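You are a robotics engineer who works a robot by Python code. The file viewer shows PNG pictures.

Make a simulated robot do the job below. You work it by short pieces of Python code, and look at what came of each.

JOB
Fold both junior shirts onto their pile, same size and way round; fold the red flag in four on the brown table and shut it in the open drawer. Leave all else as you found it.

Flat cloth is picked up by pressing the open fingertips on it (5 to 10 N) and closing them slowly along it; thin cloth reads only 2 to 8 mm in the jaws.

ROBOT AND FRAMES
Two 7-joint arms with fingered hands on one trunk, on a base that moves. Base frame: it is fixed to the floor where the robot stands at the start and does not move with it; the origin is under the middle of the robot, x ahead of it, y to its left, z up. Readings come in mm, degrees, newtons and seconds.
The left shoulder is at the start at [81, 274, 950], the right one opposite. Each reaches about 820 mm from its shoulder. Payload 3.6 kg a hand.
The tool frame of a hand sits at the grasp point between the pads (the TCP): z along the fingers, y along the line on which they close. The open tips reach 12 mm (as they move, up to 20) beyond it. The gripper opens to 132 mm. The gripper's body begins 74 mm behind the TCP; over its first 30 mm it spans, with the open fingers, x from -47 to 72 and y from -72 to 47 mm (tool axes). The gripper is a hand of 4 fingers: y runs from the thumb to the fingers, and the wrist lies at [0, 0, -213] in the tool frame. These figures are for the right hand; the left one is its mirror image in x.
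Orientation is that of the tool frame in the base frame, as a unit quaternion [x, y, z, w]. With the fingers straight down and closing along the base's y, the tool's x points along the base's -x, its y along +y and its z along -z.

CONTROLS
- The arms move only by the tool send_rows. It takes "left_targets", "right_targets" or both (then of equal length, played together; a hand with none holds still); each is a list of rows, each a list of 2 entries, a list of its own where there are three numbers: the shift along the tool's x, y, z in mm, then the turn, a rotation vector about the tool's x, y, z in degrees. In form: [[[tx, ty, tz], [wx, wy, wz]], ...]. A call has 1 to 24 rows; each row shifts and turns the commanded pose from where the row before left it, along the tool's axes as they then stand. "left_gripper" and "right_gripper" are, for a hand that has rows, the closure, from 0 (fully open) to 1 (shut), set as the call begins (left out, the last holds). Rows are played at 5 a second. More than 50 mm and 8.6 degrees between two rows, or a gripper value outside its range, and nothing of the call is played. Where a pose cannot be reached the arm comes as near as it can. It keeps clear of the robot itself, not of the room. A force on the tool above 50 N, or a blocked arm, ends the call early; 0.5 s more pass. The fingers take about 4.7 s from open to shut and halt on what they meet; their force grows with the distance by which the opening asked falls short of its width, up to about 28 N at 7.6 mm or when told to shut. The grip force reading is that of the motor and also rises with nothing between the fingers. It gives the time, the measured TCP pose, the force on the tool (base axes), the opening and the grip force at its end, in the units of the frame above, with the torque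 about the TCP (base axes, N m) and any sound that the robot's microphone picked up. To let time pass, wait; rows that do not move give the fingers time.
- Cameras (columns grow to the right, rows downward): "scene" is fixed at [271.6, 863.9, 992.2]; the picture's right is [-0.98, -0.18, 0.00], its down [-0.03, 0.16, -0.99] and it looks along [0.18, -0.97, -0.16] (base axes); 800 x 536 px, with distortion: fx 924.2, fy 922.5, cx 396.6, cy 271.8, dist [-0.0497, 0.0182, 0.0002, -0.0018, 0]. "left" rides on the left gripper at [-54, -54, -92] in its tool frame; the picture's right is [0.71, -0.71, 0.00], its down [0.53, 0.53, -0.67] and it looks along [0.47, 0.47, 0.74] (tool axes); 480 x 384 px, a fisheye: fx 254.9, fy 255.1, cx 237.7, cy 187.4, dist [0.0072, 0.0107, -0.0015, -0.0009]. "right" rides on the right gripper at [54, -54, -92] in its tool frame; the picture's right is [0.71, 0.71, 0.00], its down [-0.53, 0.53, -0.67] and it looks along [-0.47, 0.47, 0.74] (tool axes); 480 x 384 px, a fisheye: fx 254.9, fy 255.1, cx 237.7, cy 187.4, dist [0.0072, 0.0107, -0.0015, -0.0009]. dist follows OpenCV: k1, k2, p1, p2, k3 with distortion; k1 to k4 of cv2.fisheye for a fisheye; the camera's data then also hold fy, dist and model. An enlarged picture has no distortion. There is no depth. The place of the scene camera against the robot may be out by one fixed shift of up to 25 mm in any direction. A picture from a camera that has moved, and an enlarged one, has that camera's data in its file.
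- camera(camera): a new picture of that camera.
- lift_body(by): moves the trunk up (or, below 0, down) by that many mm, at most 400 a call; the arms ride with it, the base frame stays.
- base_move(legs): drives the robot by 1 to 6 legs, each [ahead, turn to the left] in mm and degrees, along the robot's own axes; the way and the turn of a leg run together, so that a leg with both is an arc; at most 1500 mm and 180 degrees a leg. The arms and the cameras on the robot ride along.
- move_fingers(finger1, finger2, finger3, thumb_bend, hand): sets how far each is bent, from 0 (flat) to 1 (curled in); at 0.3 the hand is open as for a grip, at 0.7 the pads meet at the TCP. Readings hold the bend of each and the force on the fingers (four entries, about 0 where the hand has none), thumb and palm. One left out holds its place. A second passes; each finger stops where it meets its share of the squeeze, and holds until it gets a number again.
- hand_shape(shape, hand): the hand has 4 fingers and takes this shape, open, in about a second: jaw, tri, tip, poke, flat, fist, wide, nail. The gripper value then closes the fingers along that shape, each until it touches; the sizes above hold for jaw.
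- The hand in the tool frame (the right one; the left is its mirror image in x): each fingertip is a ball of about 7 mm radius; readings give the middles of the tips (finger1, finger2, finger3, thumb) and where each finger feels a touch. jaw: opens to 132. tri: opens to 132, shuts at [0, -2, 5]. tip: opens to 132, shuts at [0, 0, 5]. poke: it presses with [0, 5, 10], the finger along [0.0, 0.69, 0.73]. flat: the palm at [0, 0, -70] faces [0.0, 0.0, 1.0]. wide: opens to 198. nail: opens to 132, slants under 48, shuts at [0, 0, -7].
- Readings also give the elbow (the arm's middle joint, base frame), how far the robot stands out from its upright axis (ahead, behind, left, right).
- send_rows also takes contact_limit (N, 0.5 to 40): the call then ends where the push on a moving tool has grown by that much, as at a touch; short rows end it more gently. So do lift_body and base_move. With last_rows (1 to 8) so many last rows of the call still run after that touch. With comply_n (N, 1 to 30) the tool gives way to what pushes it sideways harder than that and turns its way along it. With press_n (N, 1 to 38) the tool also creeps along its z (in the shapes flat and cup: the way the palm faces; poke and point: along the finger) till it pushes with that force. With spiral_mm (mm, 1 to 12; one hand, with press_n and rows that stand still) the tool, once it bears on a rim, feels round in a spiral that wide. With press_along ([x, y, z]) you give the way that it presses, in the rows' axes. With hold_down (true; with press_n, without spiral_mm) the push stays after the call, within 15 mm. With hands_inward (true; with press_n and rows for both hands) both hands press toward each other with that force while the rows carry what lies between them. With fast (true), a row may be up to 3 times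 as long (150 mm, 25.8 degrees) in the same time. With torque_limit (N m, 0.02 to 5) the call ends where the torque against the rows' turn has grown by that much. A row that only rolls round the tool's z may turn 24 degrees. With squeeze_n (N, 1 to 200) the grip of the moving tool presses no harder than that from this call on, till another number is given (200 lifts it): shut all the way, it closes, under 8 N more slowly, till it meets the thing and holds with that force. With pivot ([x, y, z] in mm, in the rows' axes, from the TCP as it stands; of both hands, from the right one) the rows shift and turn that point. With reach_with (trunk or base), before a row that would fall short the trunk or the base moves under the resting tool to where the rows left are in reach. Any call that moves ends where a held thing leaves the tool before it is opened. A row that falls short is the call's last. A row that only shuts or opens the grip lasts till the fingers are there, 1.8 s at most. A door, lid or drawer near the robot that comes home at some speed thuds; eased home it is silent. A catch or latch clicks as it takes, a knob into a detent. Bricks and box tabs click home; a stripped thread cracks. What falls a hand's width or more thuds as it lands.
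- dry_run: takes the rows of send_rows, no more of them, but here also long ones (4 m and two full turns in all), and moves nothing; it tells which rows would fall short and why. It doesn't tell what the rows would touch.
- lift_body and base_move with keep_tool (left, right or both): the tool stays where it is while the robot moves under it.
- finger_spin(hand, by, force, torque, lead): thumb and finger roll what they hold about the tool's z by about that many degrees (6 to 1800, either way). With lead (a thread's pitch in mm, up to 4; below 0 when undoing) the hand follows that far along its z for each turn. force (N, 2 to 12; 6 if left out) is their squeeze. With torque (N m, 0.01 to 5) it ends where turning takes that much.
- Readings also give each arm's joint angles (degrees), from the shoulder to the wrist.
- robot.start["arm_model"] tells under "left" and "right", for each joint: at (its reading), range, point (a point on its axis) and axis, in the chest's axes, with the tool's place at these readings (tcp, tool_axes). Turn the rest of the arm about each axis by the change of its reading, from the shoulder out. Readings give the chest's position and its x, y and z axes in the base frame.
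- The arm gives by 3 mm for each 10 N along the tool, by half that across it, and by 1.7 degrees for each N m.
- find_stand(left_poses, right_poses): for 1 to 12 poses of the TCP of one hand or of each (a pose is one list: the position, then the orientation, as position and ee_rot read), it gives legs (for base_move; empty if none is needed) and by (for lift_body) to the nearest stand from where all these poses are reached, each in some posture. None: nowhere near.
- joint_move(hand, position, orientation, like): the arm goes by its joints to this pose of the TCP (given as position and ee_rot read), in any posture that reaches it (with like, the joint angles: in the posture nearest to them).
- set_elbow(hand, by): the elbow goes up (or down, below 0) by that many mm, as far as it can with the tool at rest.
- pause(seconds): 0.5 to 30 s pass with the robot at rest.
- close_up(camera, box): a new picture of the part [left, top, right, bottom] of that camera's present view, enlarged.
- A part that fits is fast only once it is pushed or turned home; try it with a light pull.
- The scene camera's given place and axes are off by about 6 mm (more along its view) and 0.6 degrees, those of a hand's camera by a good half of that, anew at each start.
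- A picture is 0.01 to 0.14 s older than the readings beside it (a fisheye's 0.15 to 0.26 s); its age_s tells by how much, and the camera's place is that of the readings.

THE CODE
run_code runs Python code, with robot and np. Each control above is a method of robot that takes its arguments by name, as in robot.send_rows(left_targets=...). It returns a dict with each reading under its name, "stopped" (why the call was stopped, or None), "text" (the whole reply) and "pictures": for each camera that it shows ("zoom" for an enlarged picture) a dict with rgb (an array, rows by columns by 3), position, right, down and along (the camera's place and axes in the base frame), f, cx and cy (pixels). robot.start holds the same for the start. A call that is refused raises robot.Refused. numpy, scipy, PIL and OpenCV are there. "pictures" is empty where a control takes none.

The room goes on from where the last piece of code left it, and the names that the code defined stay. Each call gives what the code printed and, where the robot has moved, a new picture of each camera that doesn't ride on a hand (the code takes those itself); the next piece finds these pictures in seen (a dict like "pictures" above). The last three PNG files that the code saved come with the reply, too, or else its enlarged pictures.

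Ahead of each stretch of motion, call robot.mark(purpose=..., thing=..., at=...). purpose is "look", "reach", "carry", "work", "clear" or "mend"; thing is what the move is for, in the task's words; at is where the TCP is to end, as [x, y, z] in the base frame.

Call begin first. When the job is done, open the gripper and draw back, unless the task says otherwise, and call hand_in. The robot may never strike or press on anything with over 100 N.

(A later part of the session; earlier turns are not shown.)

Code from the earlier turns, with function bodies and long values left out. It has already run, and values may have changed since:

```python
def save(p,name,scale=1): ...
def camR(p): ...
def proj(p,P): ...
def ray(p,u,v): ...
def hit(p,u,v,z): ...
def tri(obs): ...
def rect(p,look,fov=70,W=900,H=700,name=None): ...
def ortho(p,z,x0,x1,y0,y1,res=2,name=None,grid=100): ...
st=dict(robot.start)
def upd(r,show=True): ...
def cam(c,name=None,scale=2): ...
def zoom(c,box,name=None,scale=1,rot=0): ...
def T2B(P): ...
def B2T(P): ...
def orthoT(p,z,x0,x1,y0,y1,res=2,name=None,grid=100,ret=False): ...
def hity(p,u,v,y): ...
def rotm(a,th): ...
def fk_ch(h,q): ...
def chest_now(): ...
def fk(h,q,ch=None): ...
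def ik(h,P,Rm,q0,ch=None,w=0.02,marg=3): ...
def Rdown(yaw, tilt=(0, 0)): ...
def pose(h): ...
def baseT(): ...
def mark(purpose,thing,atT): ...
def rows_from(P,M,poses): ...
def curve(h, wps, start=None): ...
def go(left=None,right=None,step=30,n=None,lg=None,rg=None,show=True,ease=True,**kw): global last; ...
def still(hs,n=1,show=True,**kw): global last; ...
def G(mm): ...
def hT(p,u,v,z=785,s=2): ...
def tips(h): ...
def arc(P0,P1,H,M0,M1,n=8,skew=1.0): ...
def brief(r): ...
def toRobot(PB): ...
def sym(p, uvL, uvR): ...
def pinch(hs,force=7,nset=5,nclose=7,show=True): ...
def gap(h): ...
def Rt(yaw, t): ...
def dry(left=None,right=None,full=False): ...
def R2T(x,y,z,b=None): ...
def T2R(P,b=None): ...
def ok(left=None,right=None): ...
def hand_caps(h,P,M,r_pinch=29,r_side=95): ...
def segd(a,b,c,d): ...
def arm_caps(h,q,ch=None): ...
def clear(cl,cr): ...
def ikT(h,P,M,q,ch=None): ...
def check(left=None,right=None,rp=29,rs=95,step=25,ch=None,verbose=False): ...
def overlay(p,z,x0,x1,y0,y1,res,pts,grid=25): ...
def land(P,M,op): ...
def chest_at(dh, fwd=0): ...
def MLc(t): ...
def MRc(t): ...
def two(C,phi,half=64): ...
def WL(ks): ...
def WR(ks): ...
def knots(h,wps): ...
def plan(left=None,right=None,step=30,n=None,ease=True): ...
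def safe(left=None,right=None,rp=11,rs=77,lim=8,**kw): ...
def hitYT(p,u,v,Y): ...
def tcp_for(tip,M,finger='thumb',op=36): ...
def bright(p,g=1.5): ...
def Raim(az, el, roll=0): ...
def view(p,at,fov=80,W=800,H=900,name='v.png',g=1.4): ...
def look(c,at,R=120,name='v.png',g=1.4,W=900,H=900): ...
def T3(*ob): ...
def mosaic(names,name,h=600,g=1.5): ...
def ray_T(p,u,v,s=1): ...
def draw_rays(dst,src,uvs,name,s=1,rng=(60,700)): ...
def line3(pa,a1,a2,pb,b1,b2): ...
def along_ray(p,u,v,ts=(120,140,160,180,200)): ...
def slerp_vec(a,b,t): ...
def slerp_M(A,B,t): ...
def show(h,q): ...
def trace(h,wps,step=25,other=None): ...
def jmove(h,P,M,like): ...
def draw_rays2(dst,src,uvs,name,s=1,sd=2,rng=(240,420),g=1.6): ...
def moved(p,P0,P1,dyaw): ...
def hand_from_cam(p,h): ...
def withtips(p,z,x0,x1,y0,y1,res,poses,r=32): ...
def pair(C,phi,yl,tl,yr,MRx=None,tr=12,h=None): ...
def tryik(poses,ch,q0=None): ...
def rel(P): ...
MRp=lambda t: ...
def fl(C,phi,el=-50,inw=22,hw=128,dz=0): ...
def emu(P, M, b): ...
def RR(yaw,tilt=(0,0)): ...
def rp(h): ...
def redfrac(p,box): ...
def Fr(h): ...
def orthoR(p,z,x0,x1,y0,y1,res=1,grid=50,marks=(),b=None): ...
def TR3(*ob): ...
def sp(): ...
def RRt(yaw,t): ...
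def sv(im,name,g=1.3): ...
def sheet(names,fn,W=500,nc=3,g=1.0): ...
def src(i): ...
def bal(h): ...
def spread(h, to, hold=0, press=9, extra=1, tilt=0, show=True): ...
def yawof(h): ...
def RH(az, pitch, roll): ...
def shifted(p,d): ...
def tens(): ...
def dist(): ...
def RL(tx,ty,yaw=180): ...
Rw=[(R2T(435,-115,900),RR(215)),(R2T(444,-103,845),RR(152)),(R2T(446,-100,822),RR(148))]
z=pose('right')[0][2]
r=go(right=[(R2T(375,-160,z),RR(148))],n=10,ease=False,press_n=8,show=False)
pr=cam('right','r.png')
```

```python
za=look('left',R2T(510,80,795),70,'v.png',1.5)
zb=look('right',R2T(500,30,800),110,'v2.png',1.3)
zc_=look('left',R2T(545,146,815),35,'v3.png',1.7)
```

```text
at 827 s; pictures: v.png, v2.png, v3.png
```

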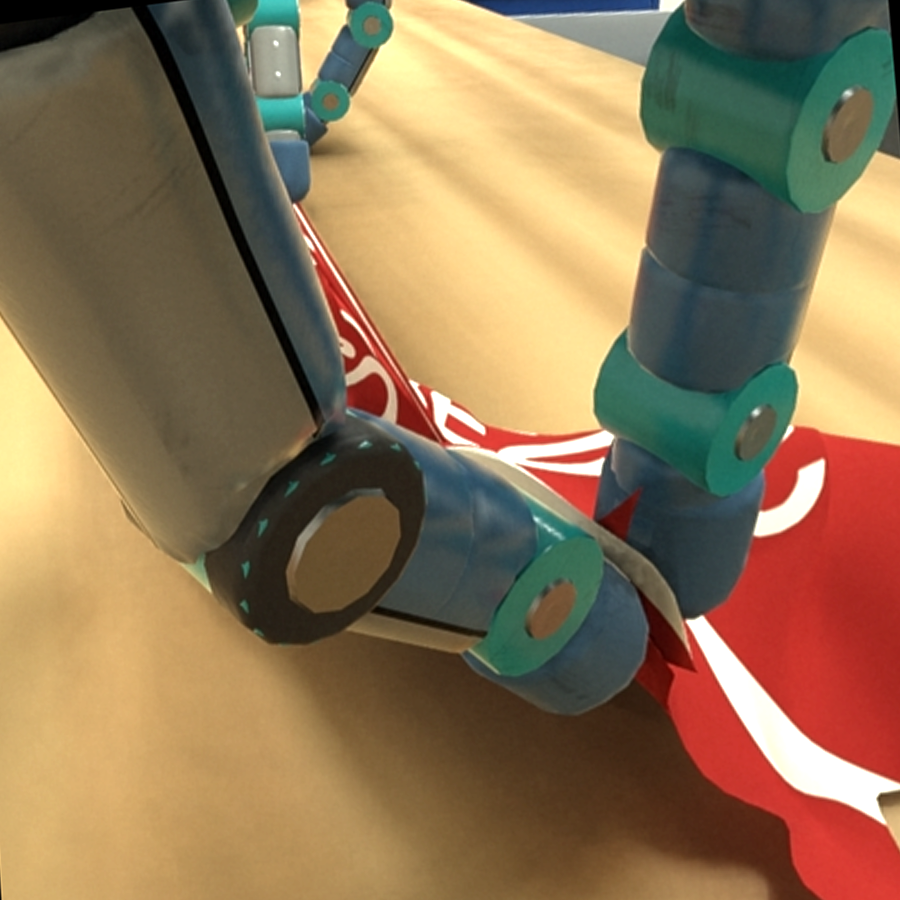

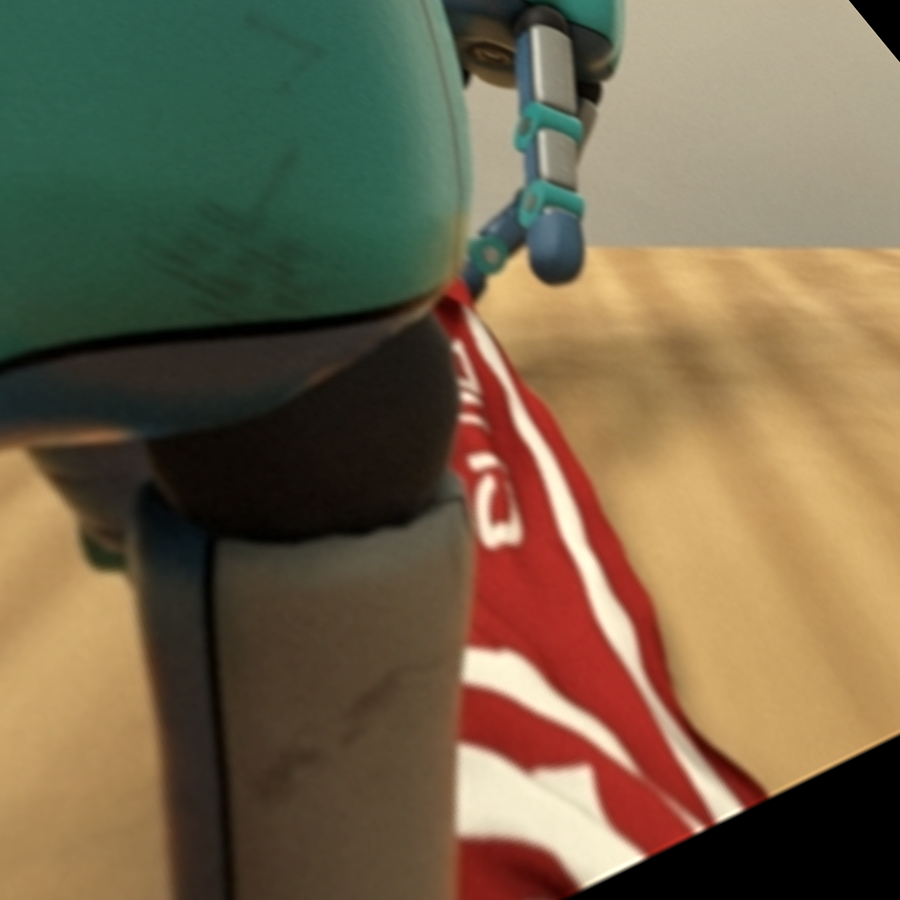

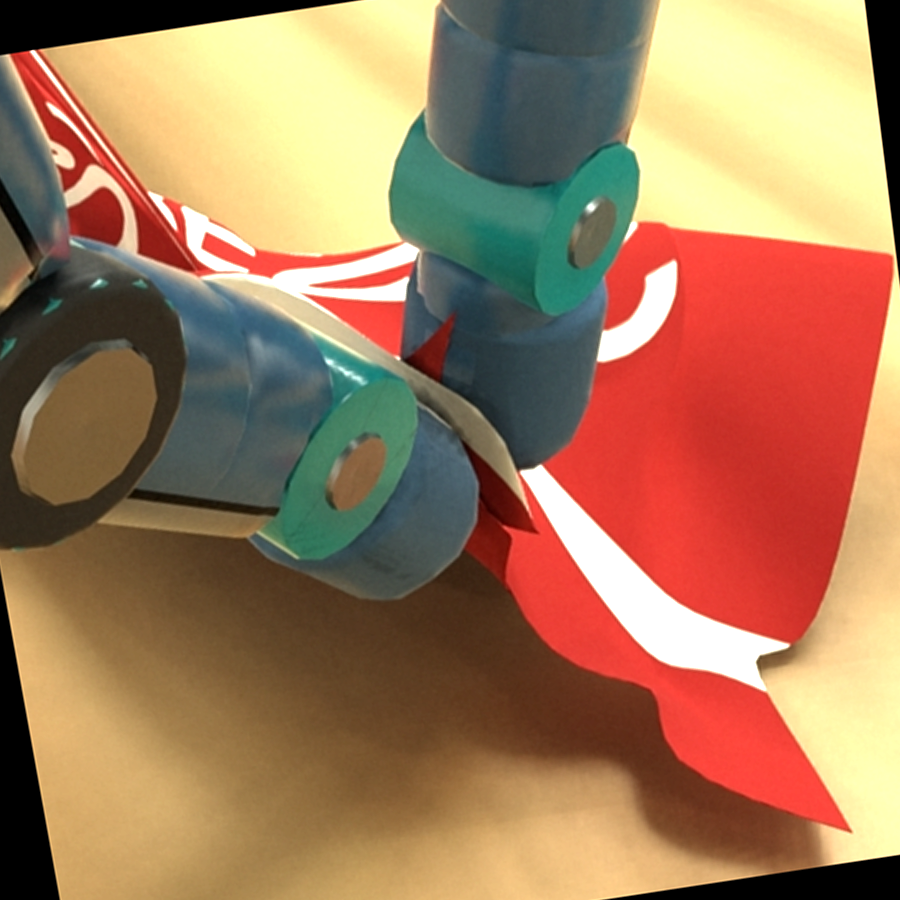

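```python
mark('look','red flag',pose('left')[0])
P,M=pose('left')
r=safe(left=[(P+[0,0,12],RR(208,(-10,-8)))],n=5,show=False); print(r['stopped'],dist(),Fr('left'),Fr('right'),gap('left'))
pl=cam('left','l.png')
za=look('left',R2T(490,50,805),70,'v.png',1.5)
```

```text
n 5 hands (193.3, 'sideA', 'sideB', 0) arms (277.7, 'palm', 'fore', 4) ik err 0.0 q end {'left': [84, 34, -80, 61, -76, 83, 69], 'right': [88, 50, -96, 118, -97, 66, 118]}
[4 rows] every row is in reach
None 347.1 [-10.7 -10.7  -1.4] [ 1.3  2.5 11.2] 11.9
at 829 s; pictures: scene, l.png, v.png
```

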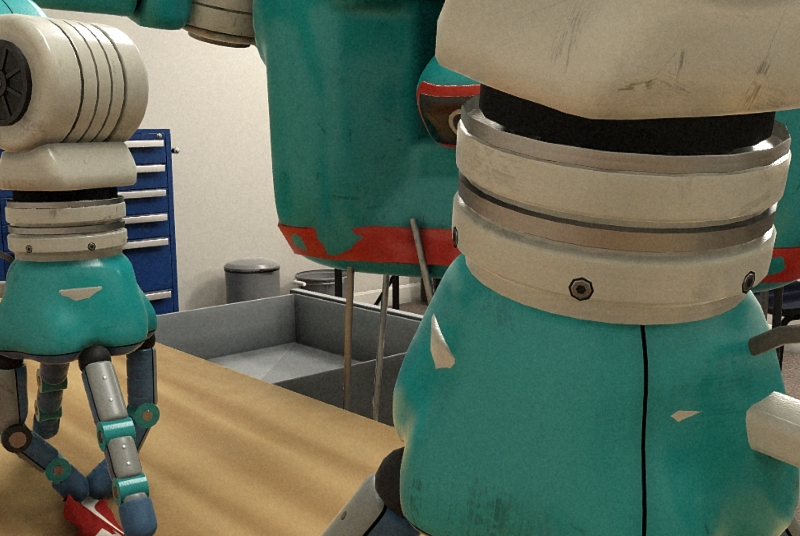

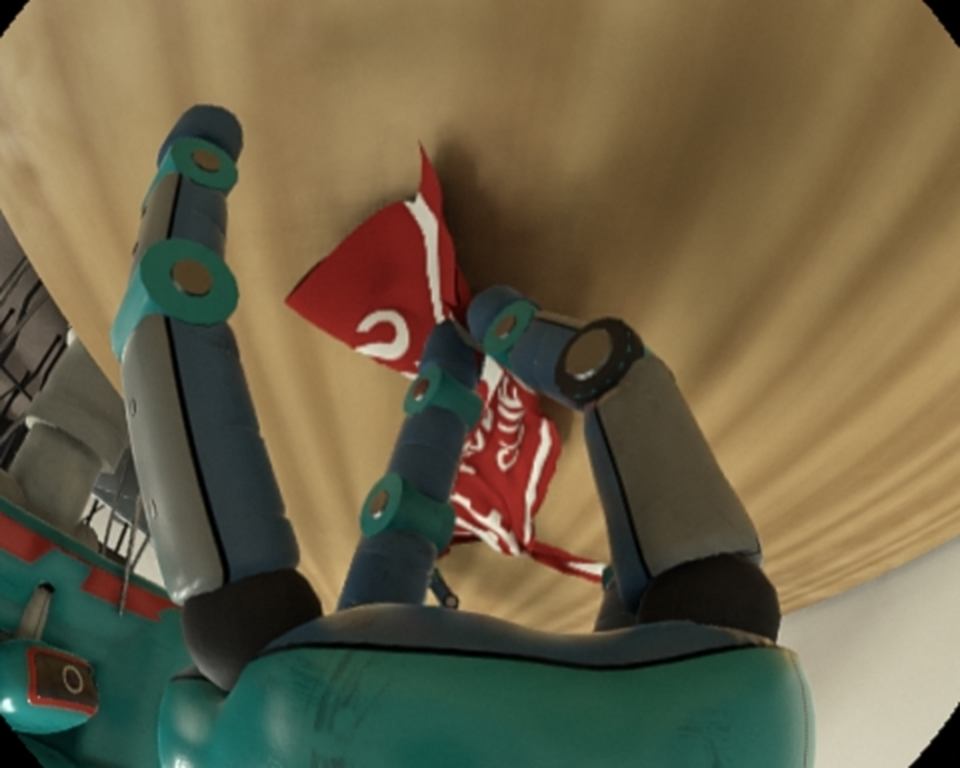

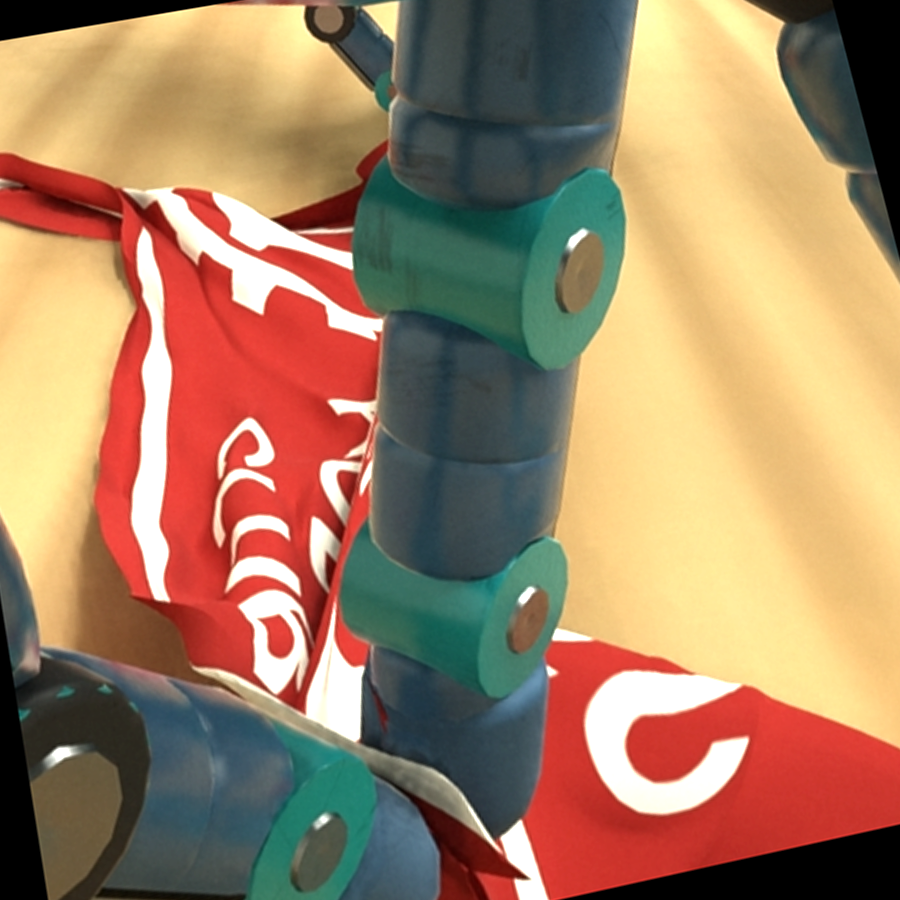

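```python
mark('mend','red flag',pose('left')[0])
r=still(['left'],6,left_gripper=1,squeeze_n=2,show=False); print(r['stopped'],gap('left'),st['left_finger_force'],Fr('left'),Fr('right'))
pl=cam('left','l.png')
za=look('left',R2T(535,130,822),45,'v.png',1.5)
```

```text
None 14.1 2.2 [-2.3 -3.7 -0.9] [ 0.8  3.  10.7]
at 831 s; pictures: scene, l.png, v.png
```

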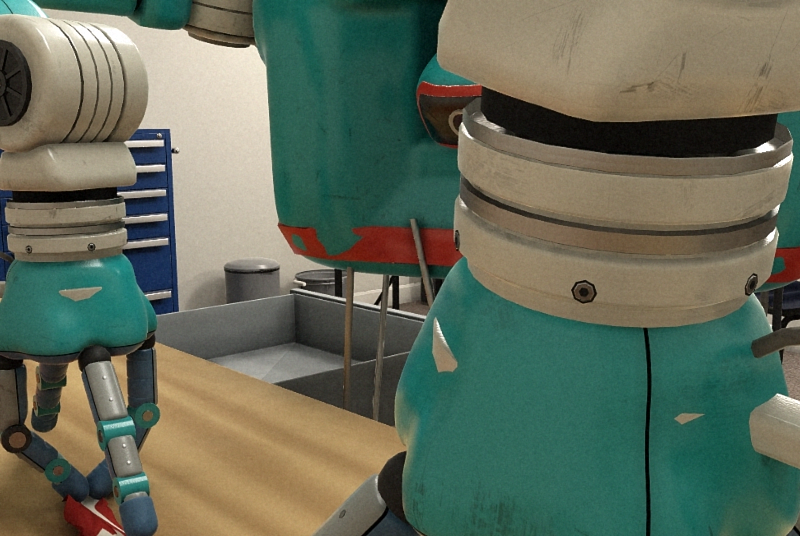

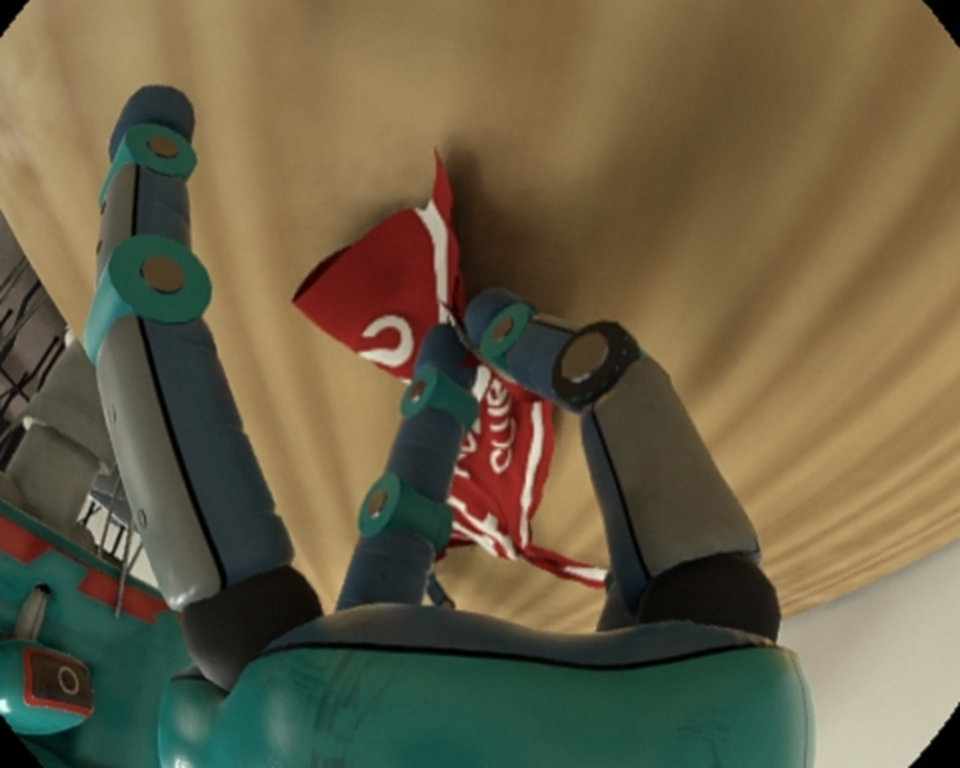

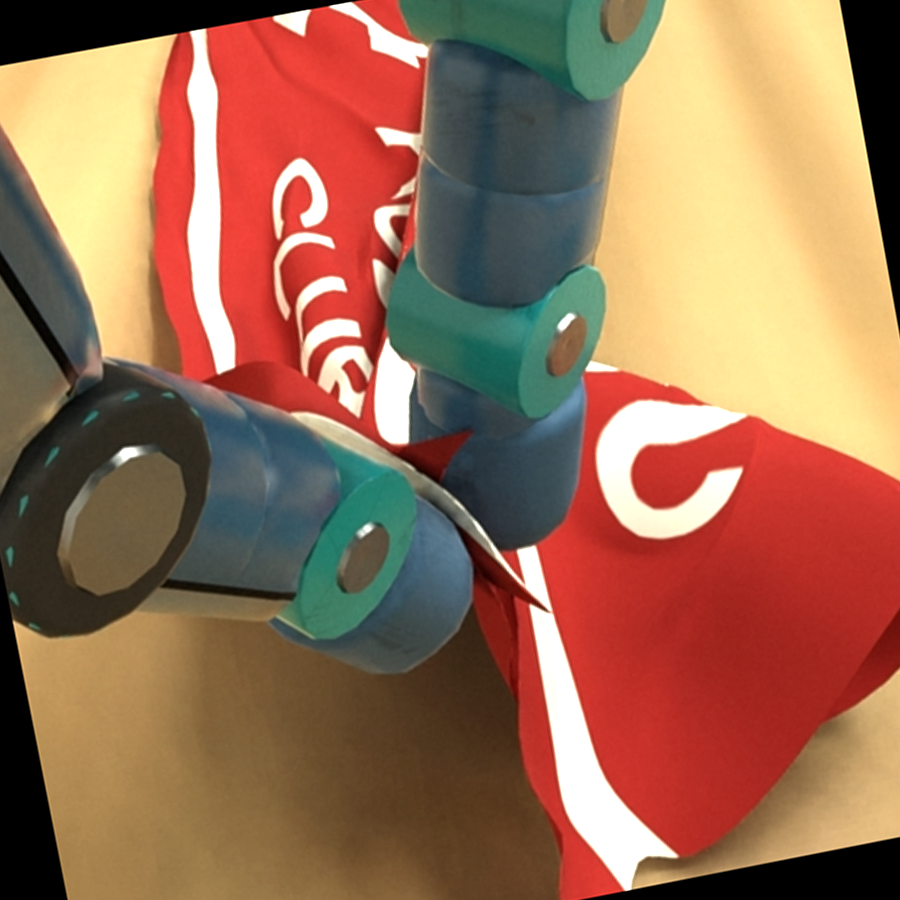

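```python
PL,ML=pose('left');PR,MR=pose('right'); u=(PL-PR); u/=np.linalg.norm(u)
r=go(left=[(PL+u*10+[0,0,8],ML)],n=5,ease=False,show=False); print(r['stopped'],dist(),gap('left'),st['left_finger_force'],Fr('left'),Fr('right'))
pl=cam('left','l.png')
za=look('left',pose('left')[0]-u*12-[0,0,12],45,'v.png',1.5)
```

```text
None 358.5 15.7 2.2 [-2.9 -5.3 -1.3] [ 1.3  3.1 10.8]
at 837 s; pictures: scene, l.png, v.png
```

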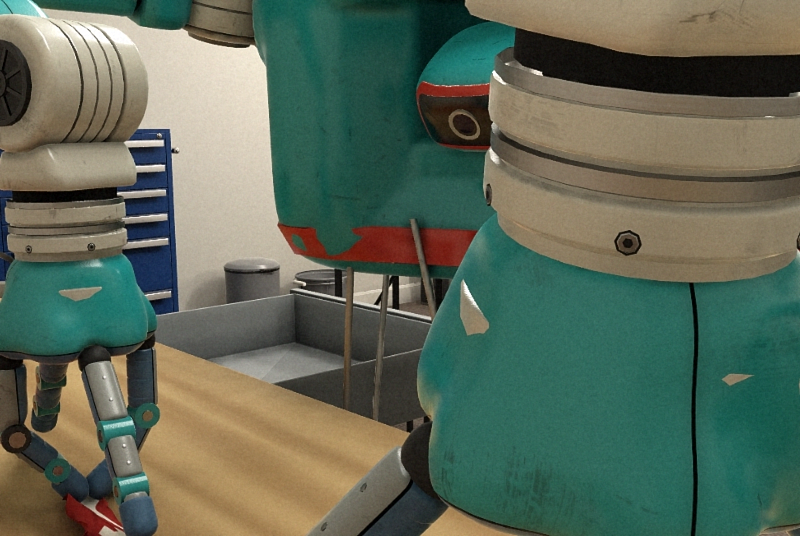

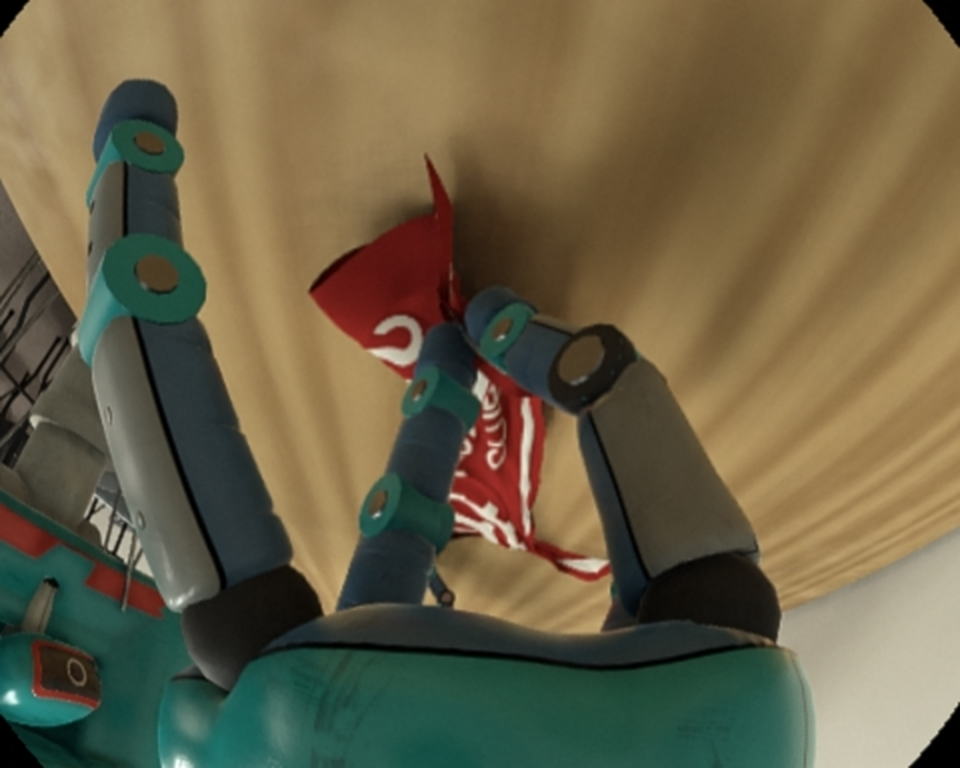

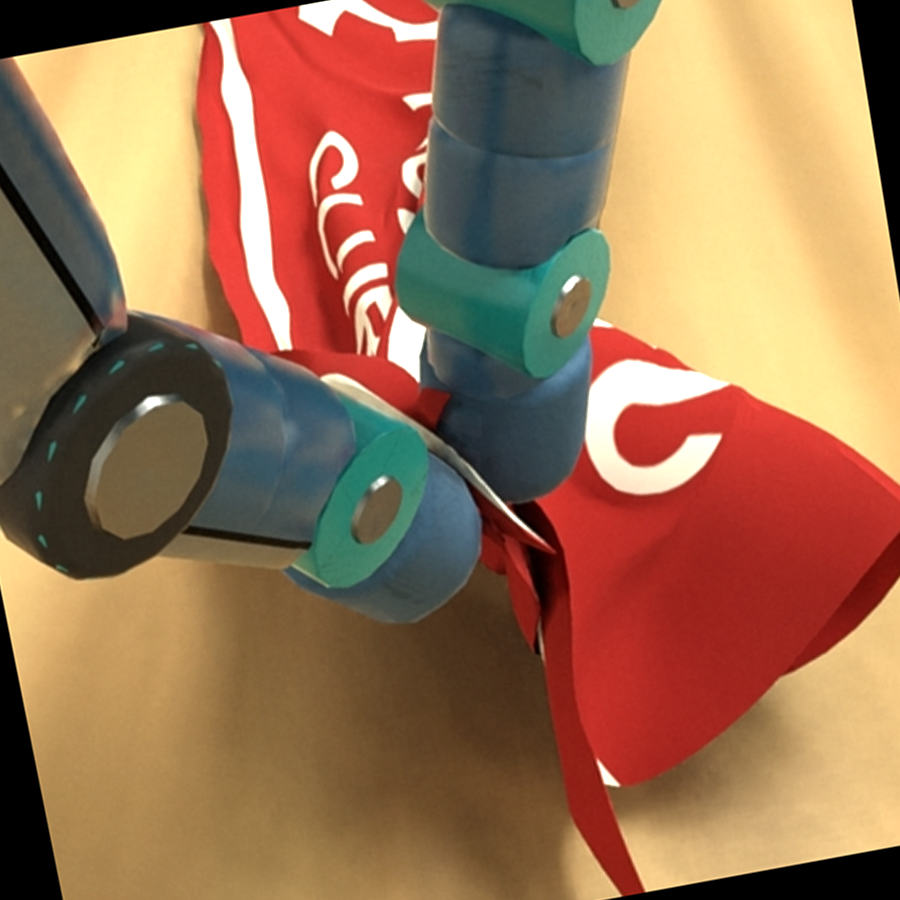

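```python
PL,ML=pose('left')
r=go(left=[(PL-u*22+[0,0,-14],ML)],n=4,ease=False,show=False)
r=still(['left'],5,left_gripper=G(34),squeeze_n=200,show=False); print(gap('left'),Fr('left'),Fr('right'))
mark('reach','red flag',R2T(555,175,800))
r=safe(left=[(pose('left')[0]+[0,0,35],ML),(R2T(535,150,905),RR(190,(-4,-4)))],rp=25,rs=95,step=20,show=False); print(r['stopped'],rp('left'),Fr('left'))
pl=cam('left','l.png')
za=look('left',R2T(525,130,800),80,'v.png',1.4)
```

```text
47.8 [-0.2 -0.4 -0.2] [ 0.3  1.5 11.3]
n 5 hands (195.4, 'sideA', 'sideB', 0) arms (240.8, 'sideA', 'fore', 4) ik err 0.0 q end {'left': [90, 41, -78, 74, -79, 86, 61], 'right': [88, 50, -96, 118, -97, 66, 118]}
[4 rows] every row is in reach
None [534.6 150.2 905.2] [-0.3 -0.2  0.2]
at 845 s; pictures: scene, l.png, v.png
```

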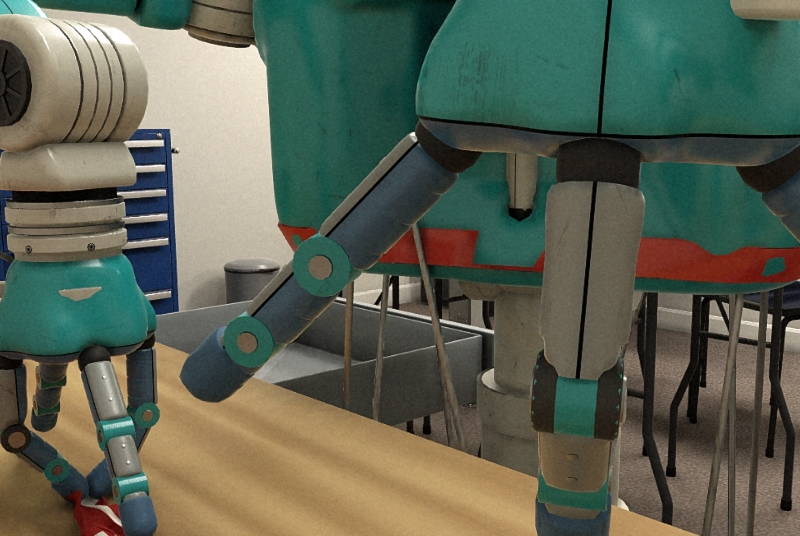

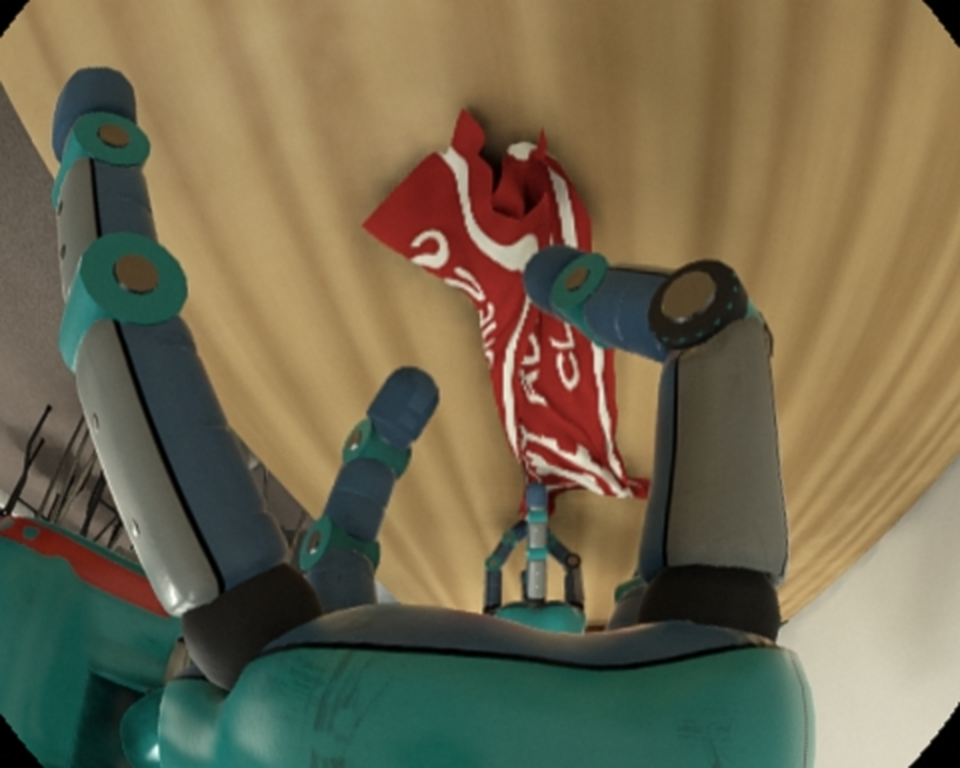

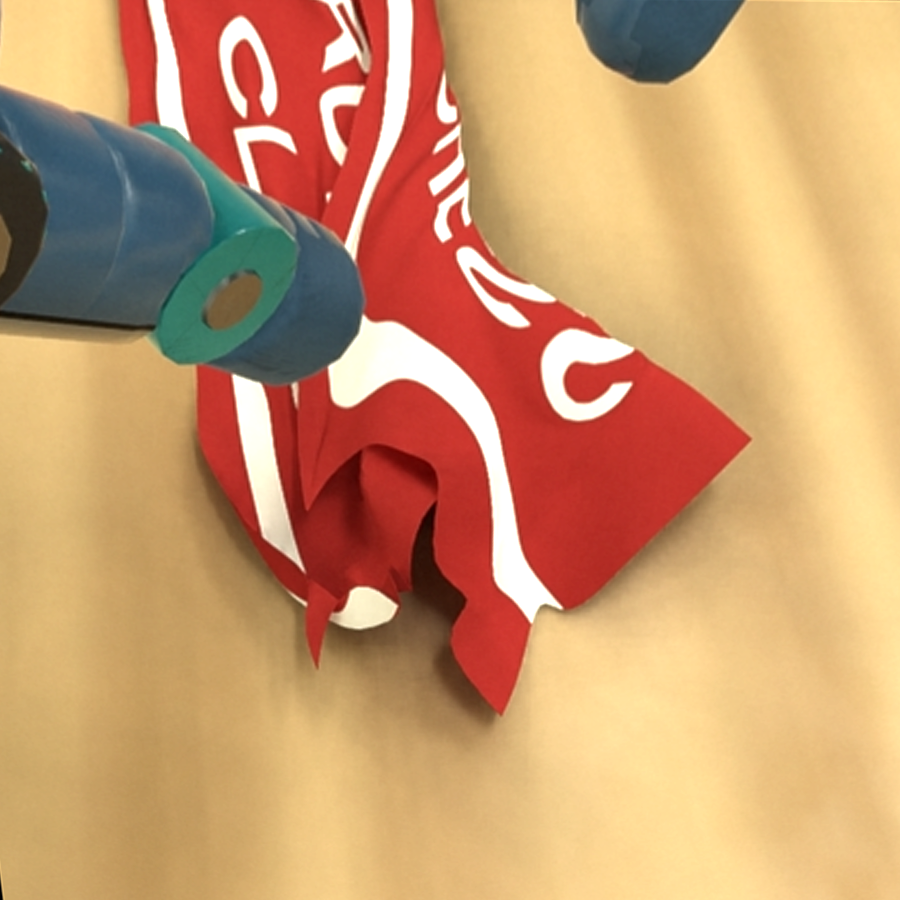

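```python
for z in (790,805,820): print(z,T2R(hT(za,500,715,z,1)).round(),T2R(hT(za,535,622,z,1)).round(),T2R(hT(za,452,640,z,1)).round(),T2R(hT(za,750,438,z,1)).round(),T2R(hT(za,318,668,z,1)).round())
zA=za
r=safe(left=[(R2T(530,165,868),RR(160))],rp=25,rs=95,n=6,show=False); print(r['stopped'],rp('left'))
pl=cam('left','l.png')
za=look('left',R2T(535,140,800),70,'v.png',1.4)
```

```text
790 [543. 172. 790.] [529. 162. 790.] [542. 157. 790.] [473. 154. 790.] [564. 148. 790.]
805 [546. 176. 805.] [533. 166. 805.] [546. 161. 805.] [482. 159. 805.] [566. 154. 805.]
820 [549. 179. 820.] [537. 171. 820.] [549. 166. 820.] [490. 164. 820.] [567. 159. 820.]
n 6 hands (164.5, 'sideA', 'sideB', 5) arms (236.7, 'sideA', 'fore', 2) ik err 0.0 q end {'left': [88, 42, -81, 81, -86, 82, 35], 'right': [88, 50, -96, 118, -97, 66, 118]}
[5 rows] every row is in reach
None [529.8 165.5 867.1]
at 847 s; pictures: scene, l.png, v.png
```

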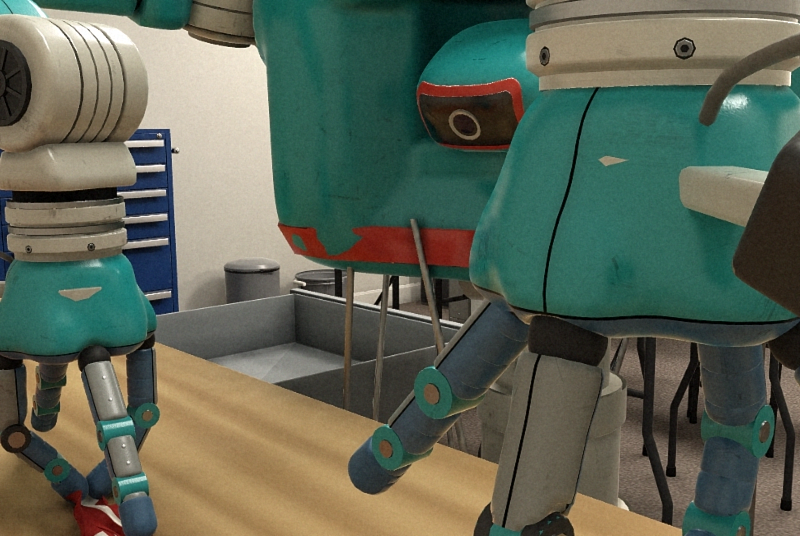

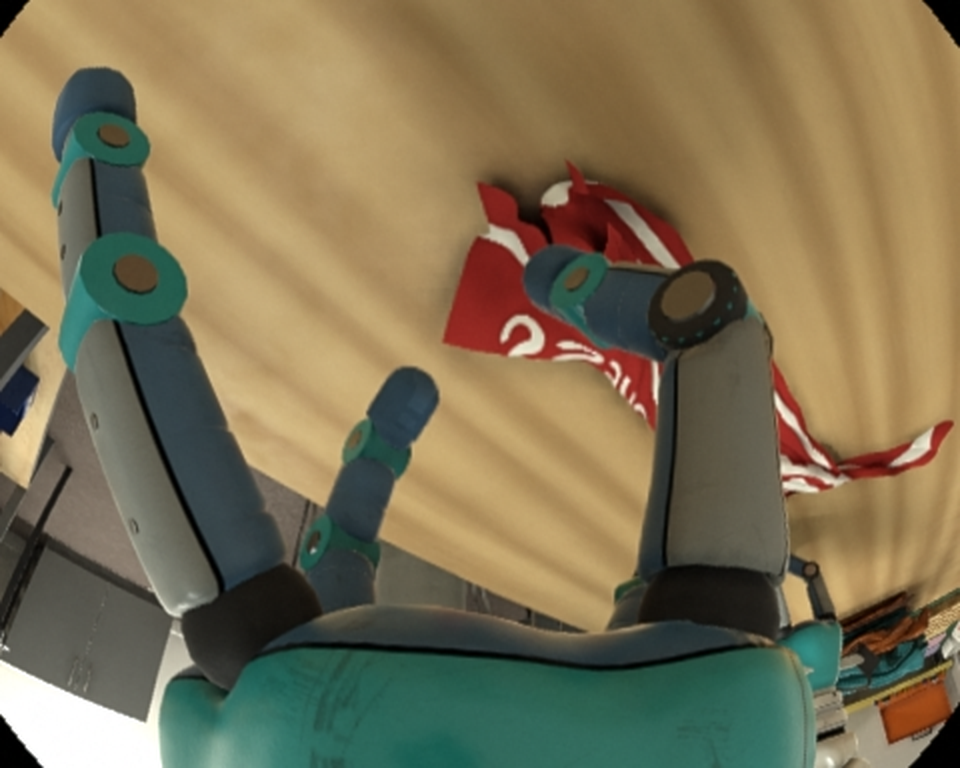

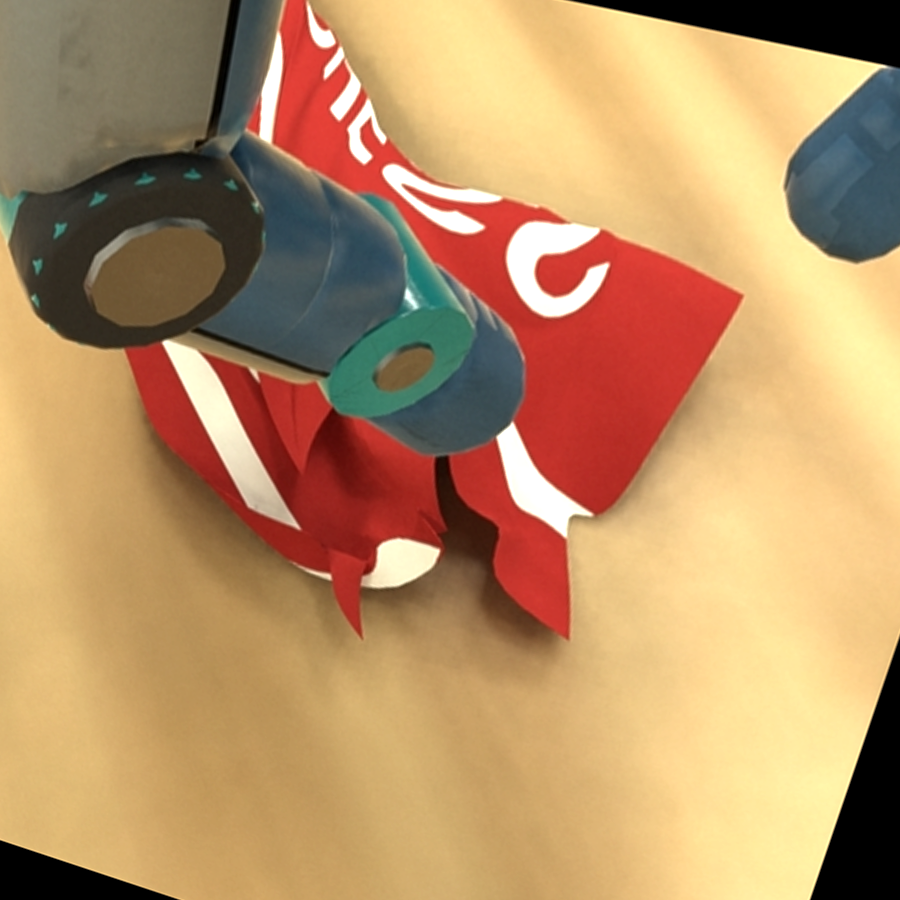

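```python
for nm,a,b in [('A tip',(501,715),(569,640)),('stripe end out',(532,623),(568,538)),('stripe end in',(563,608),(592,516)),('edge notch',(465,598),(498,526)),('M1',(751,438),(743,295)),('B spike',(318,668),(362,639)),('B stripe end',(398,607),(441,549)),('caught spike',(306,511),(301,472)),('far stripe',(303,571),(298,528))]:
    print(nm,TR3((zA,*a,1),(za,*b,1)))
```

```text
A tip (array([541.9, 171. , 785. ]), array([0.1, 0.1]))
stripe end out (array([526.4, 158.9, 780.3]), array([0.1, 0.1]))
stripe end in (array([518.8, 158.5, 776.4]), array([0.2, 0.2]))
edge notch (array([536. , 151.3, 789.6]), array([0.1, 0.1]))
M1 (array([474.9, 155.4, 793.1]), array([0.2, 0.2]))
B spike (array([564. , 147.8, 788.8]), array([0.1, 0.1]))
B stripe end (array([549.1, 150.8, 802. ]), array([0., 0.]))
caught spike (array([551.2, 122.6, 793.2]), array([0.3, 0.3]))
far stripe (array([555.3, 125. , 779.5]), array([1.6, 1.6]))
at 847 s; pictures: none, as the robot has not moved
```

```python
mark('work','red flag',R2T(535,222,795))
Lw=[(R2T(531,161,840),RR(205)),(R2T(531,159,815),RR(235))]
r=safe(left=Lw,rp=25,rs=95,step=22,lg=G(3),show=False); print(r['stopped'],rp('left'),gap('left'))
go(left=[(R2T(531,159,798),RR(235))],n=2,ease=False,show=False)
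r=still(['left'],4,press_n=7,show=False); z=pose('left')[0][2]; print(r['stopped'],rp('left'),st['left_finger forces'],Fr('left'),Fr('right'))
r=go(left=[(R2T(535,222,z),RR(235))],n=8,ease=False,press_n=7,show=False)
print(r['stopped'],rp('left'),dist(),Fr('left'),Fr('right'),st['left_finger forces'])
pl=cam('left','l.png')
```

```text
n 13 hands (164.4, 'sideA', 'sideB', 0) arms (245.0, 'sideA', 'fore', 0) ik err 0.0 q end {'left': [84, 39, -83, 78, -89, 77, 110], 'right': [88, 50, -96, 118, -97, 66, 118]}
[11 rows] every row is in reach
None [531.3 158.4 815.2] 16.7
None [531.2 157.7 793.6] [0.0, 0.1, 0.0, 0.0, 0.0, 0.0] [-0.9 -0.7  7. ] [ 1.1  1.4 11.2]
None [535.3 219.8 794.9] 410.0 [-0.7 -1.9  7.4] [ 1.   2.  10.7] [0.0, 0.0, 0.1, 0.1, 0.0, 0.0]
at 855 s; pictures: scene, l.png
```

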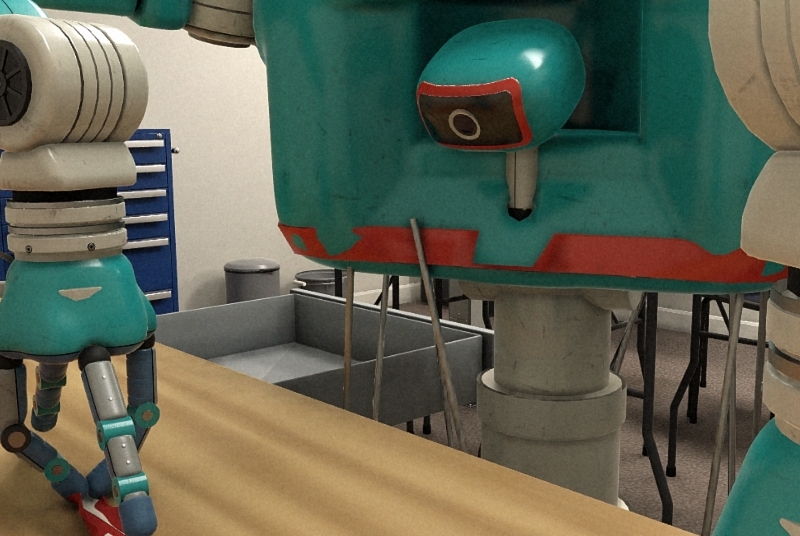

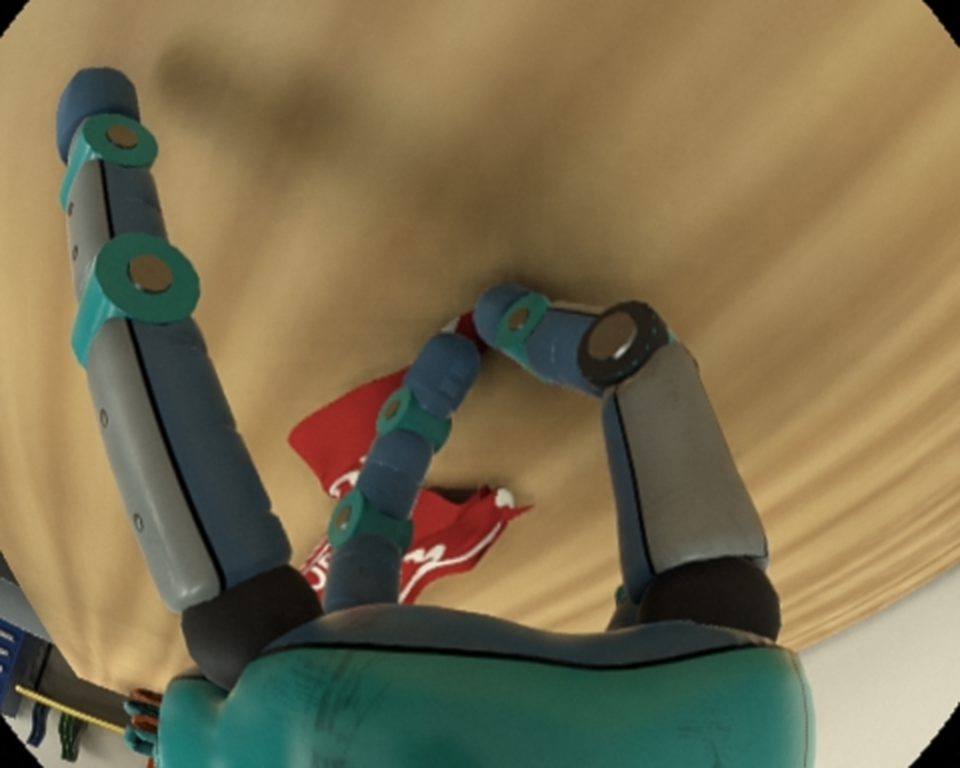

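```python
mark('reach','red flag',R2T(522,205,795))
Lw=[(R2T(535,217,815),RR(230)),(R2T(524,207,838),RR(190)),(R2T(520,203,832),RR(160))]
r=safe(left=Lw,rp=25,rs=95,step=22,lg=G(32),show=False); print(r['stopped'],rp('left'),gap('left'))
pl=cam('left','l.png')
sv(orthoR(pl,786,440,600,60,280,0.25,25),'o.png')
zA=look('left',R2T(520,195,790),55,'v.png',1.4)
```

```text
n 13 hands (185.0, 'sideA', 'sideB', 12) arms (287.1, 'sideA', 'fore', 12) ik err 0.0 q end {'left': [83, 47, -81, 85, -89, 79, 34], 'right': [88, 50, -96, 118, -97, 66, 118]}
[11 rows] every row is in reach
None [519.5 205.7 827.7] 46.7
at 859 s; pictures: scene, l.png, o.png, v.png
```

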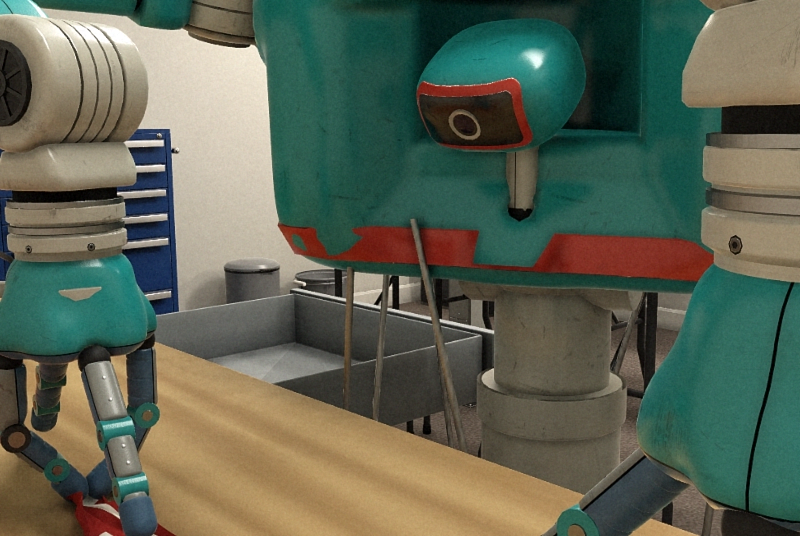

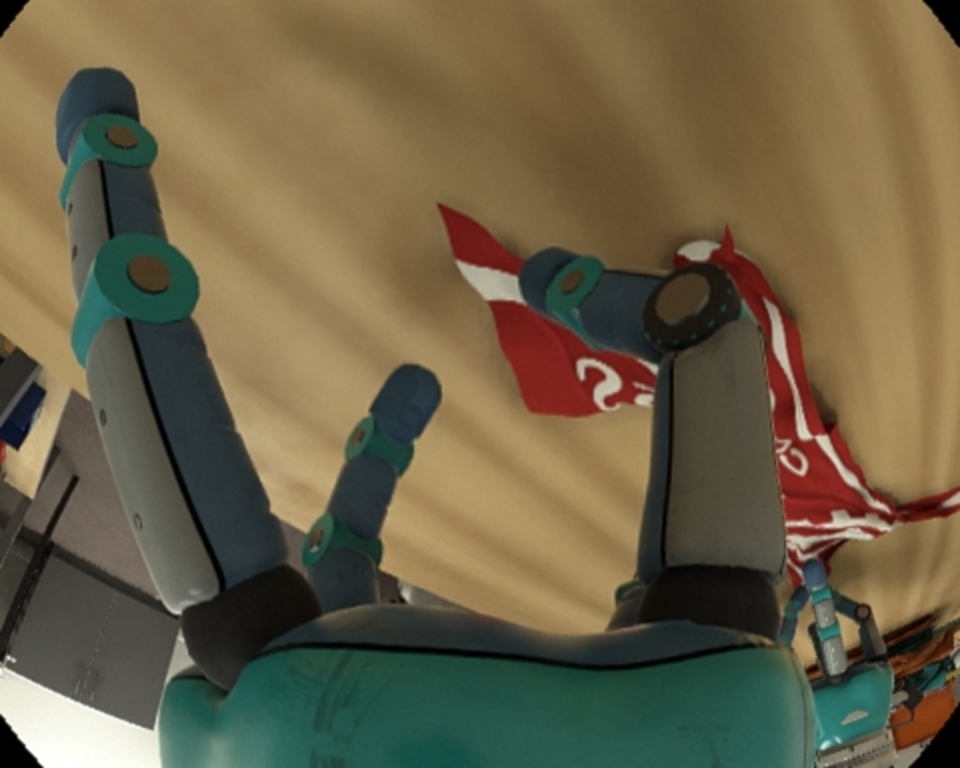

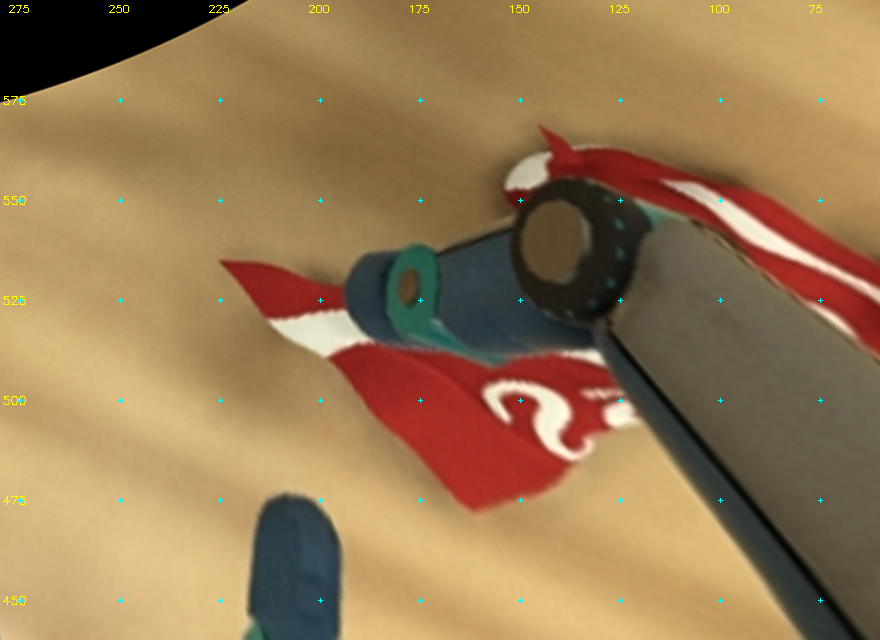

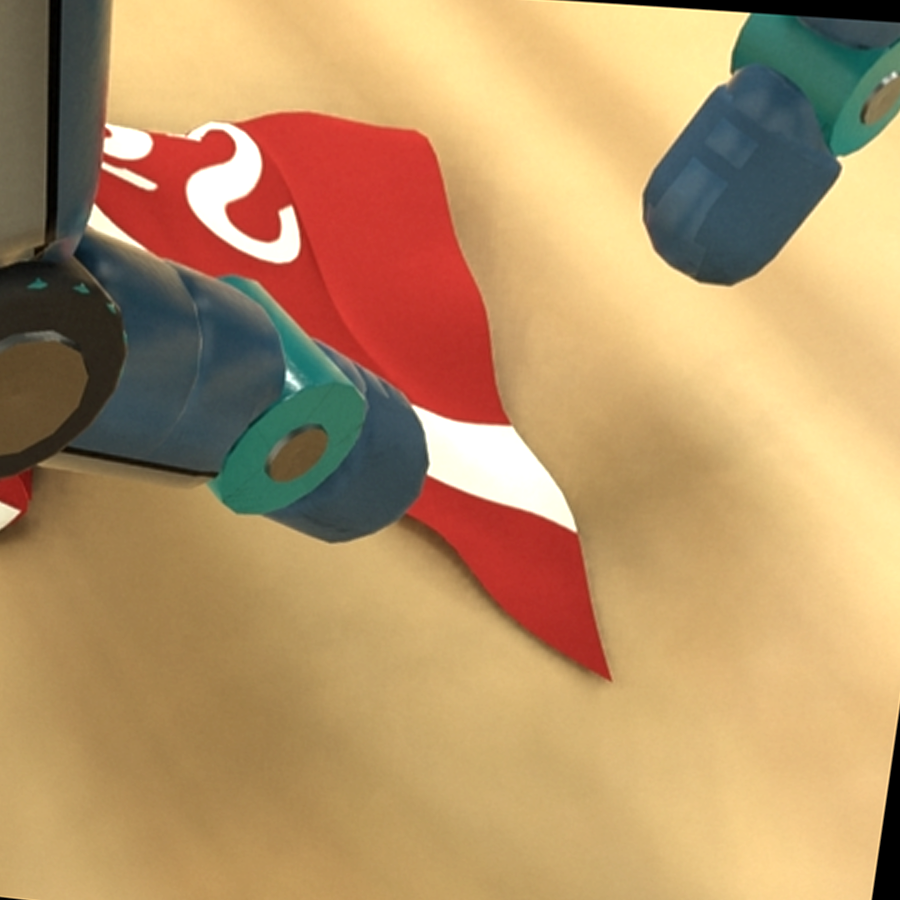

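```python
r=go(left=[(R2T(521,186,818),RR(190)),(R2T(521,183,799),RR(193))],n=6,lg=G(27),show=False)
r=still(['left'],4,press_n=7,show=False); print(r['stopped'],rp('left'),gap('left'),st['left_finger forces'],bal('left'))
pl=cam('left','l.png')
```

```text
None [521.2 183.1 793.6] 40.2 [0.0, 0.1, 0.0, 0.1, 3.5, 0.0] {'N': np.float64(8.5), 'finger': np.float64(3.5), 'thumb': np.float64(5.0), 't': [0.03, 0.05, -0.04]}
at 862 s; pictures: scene, l.png
```

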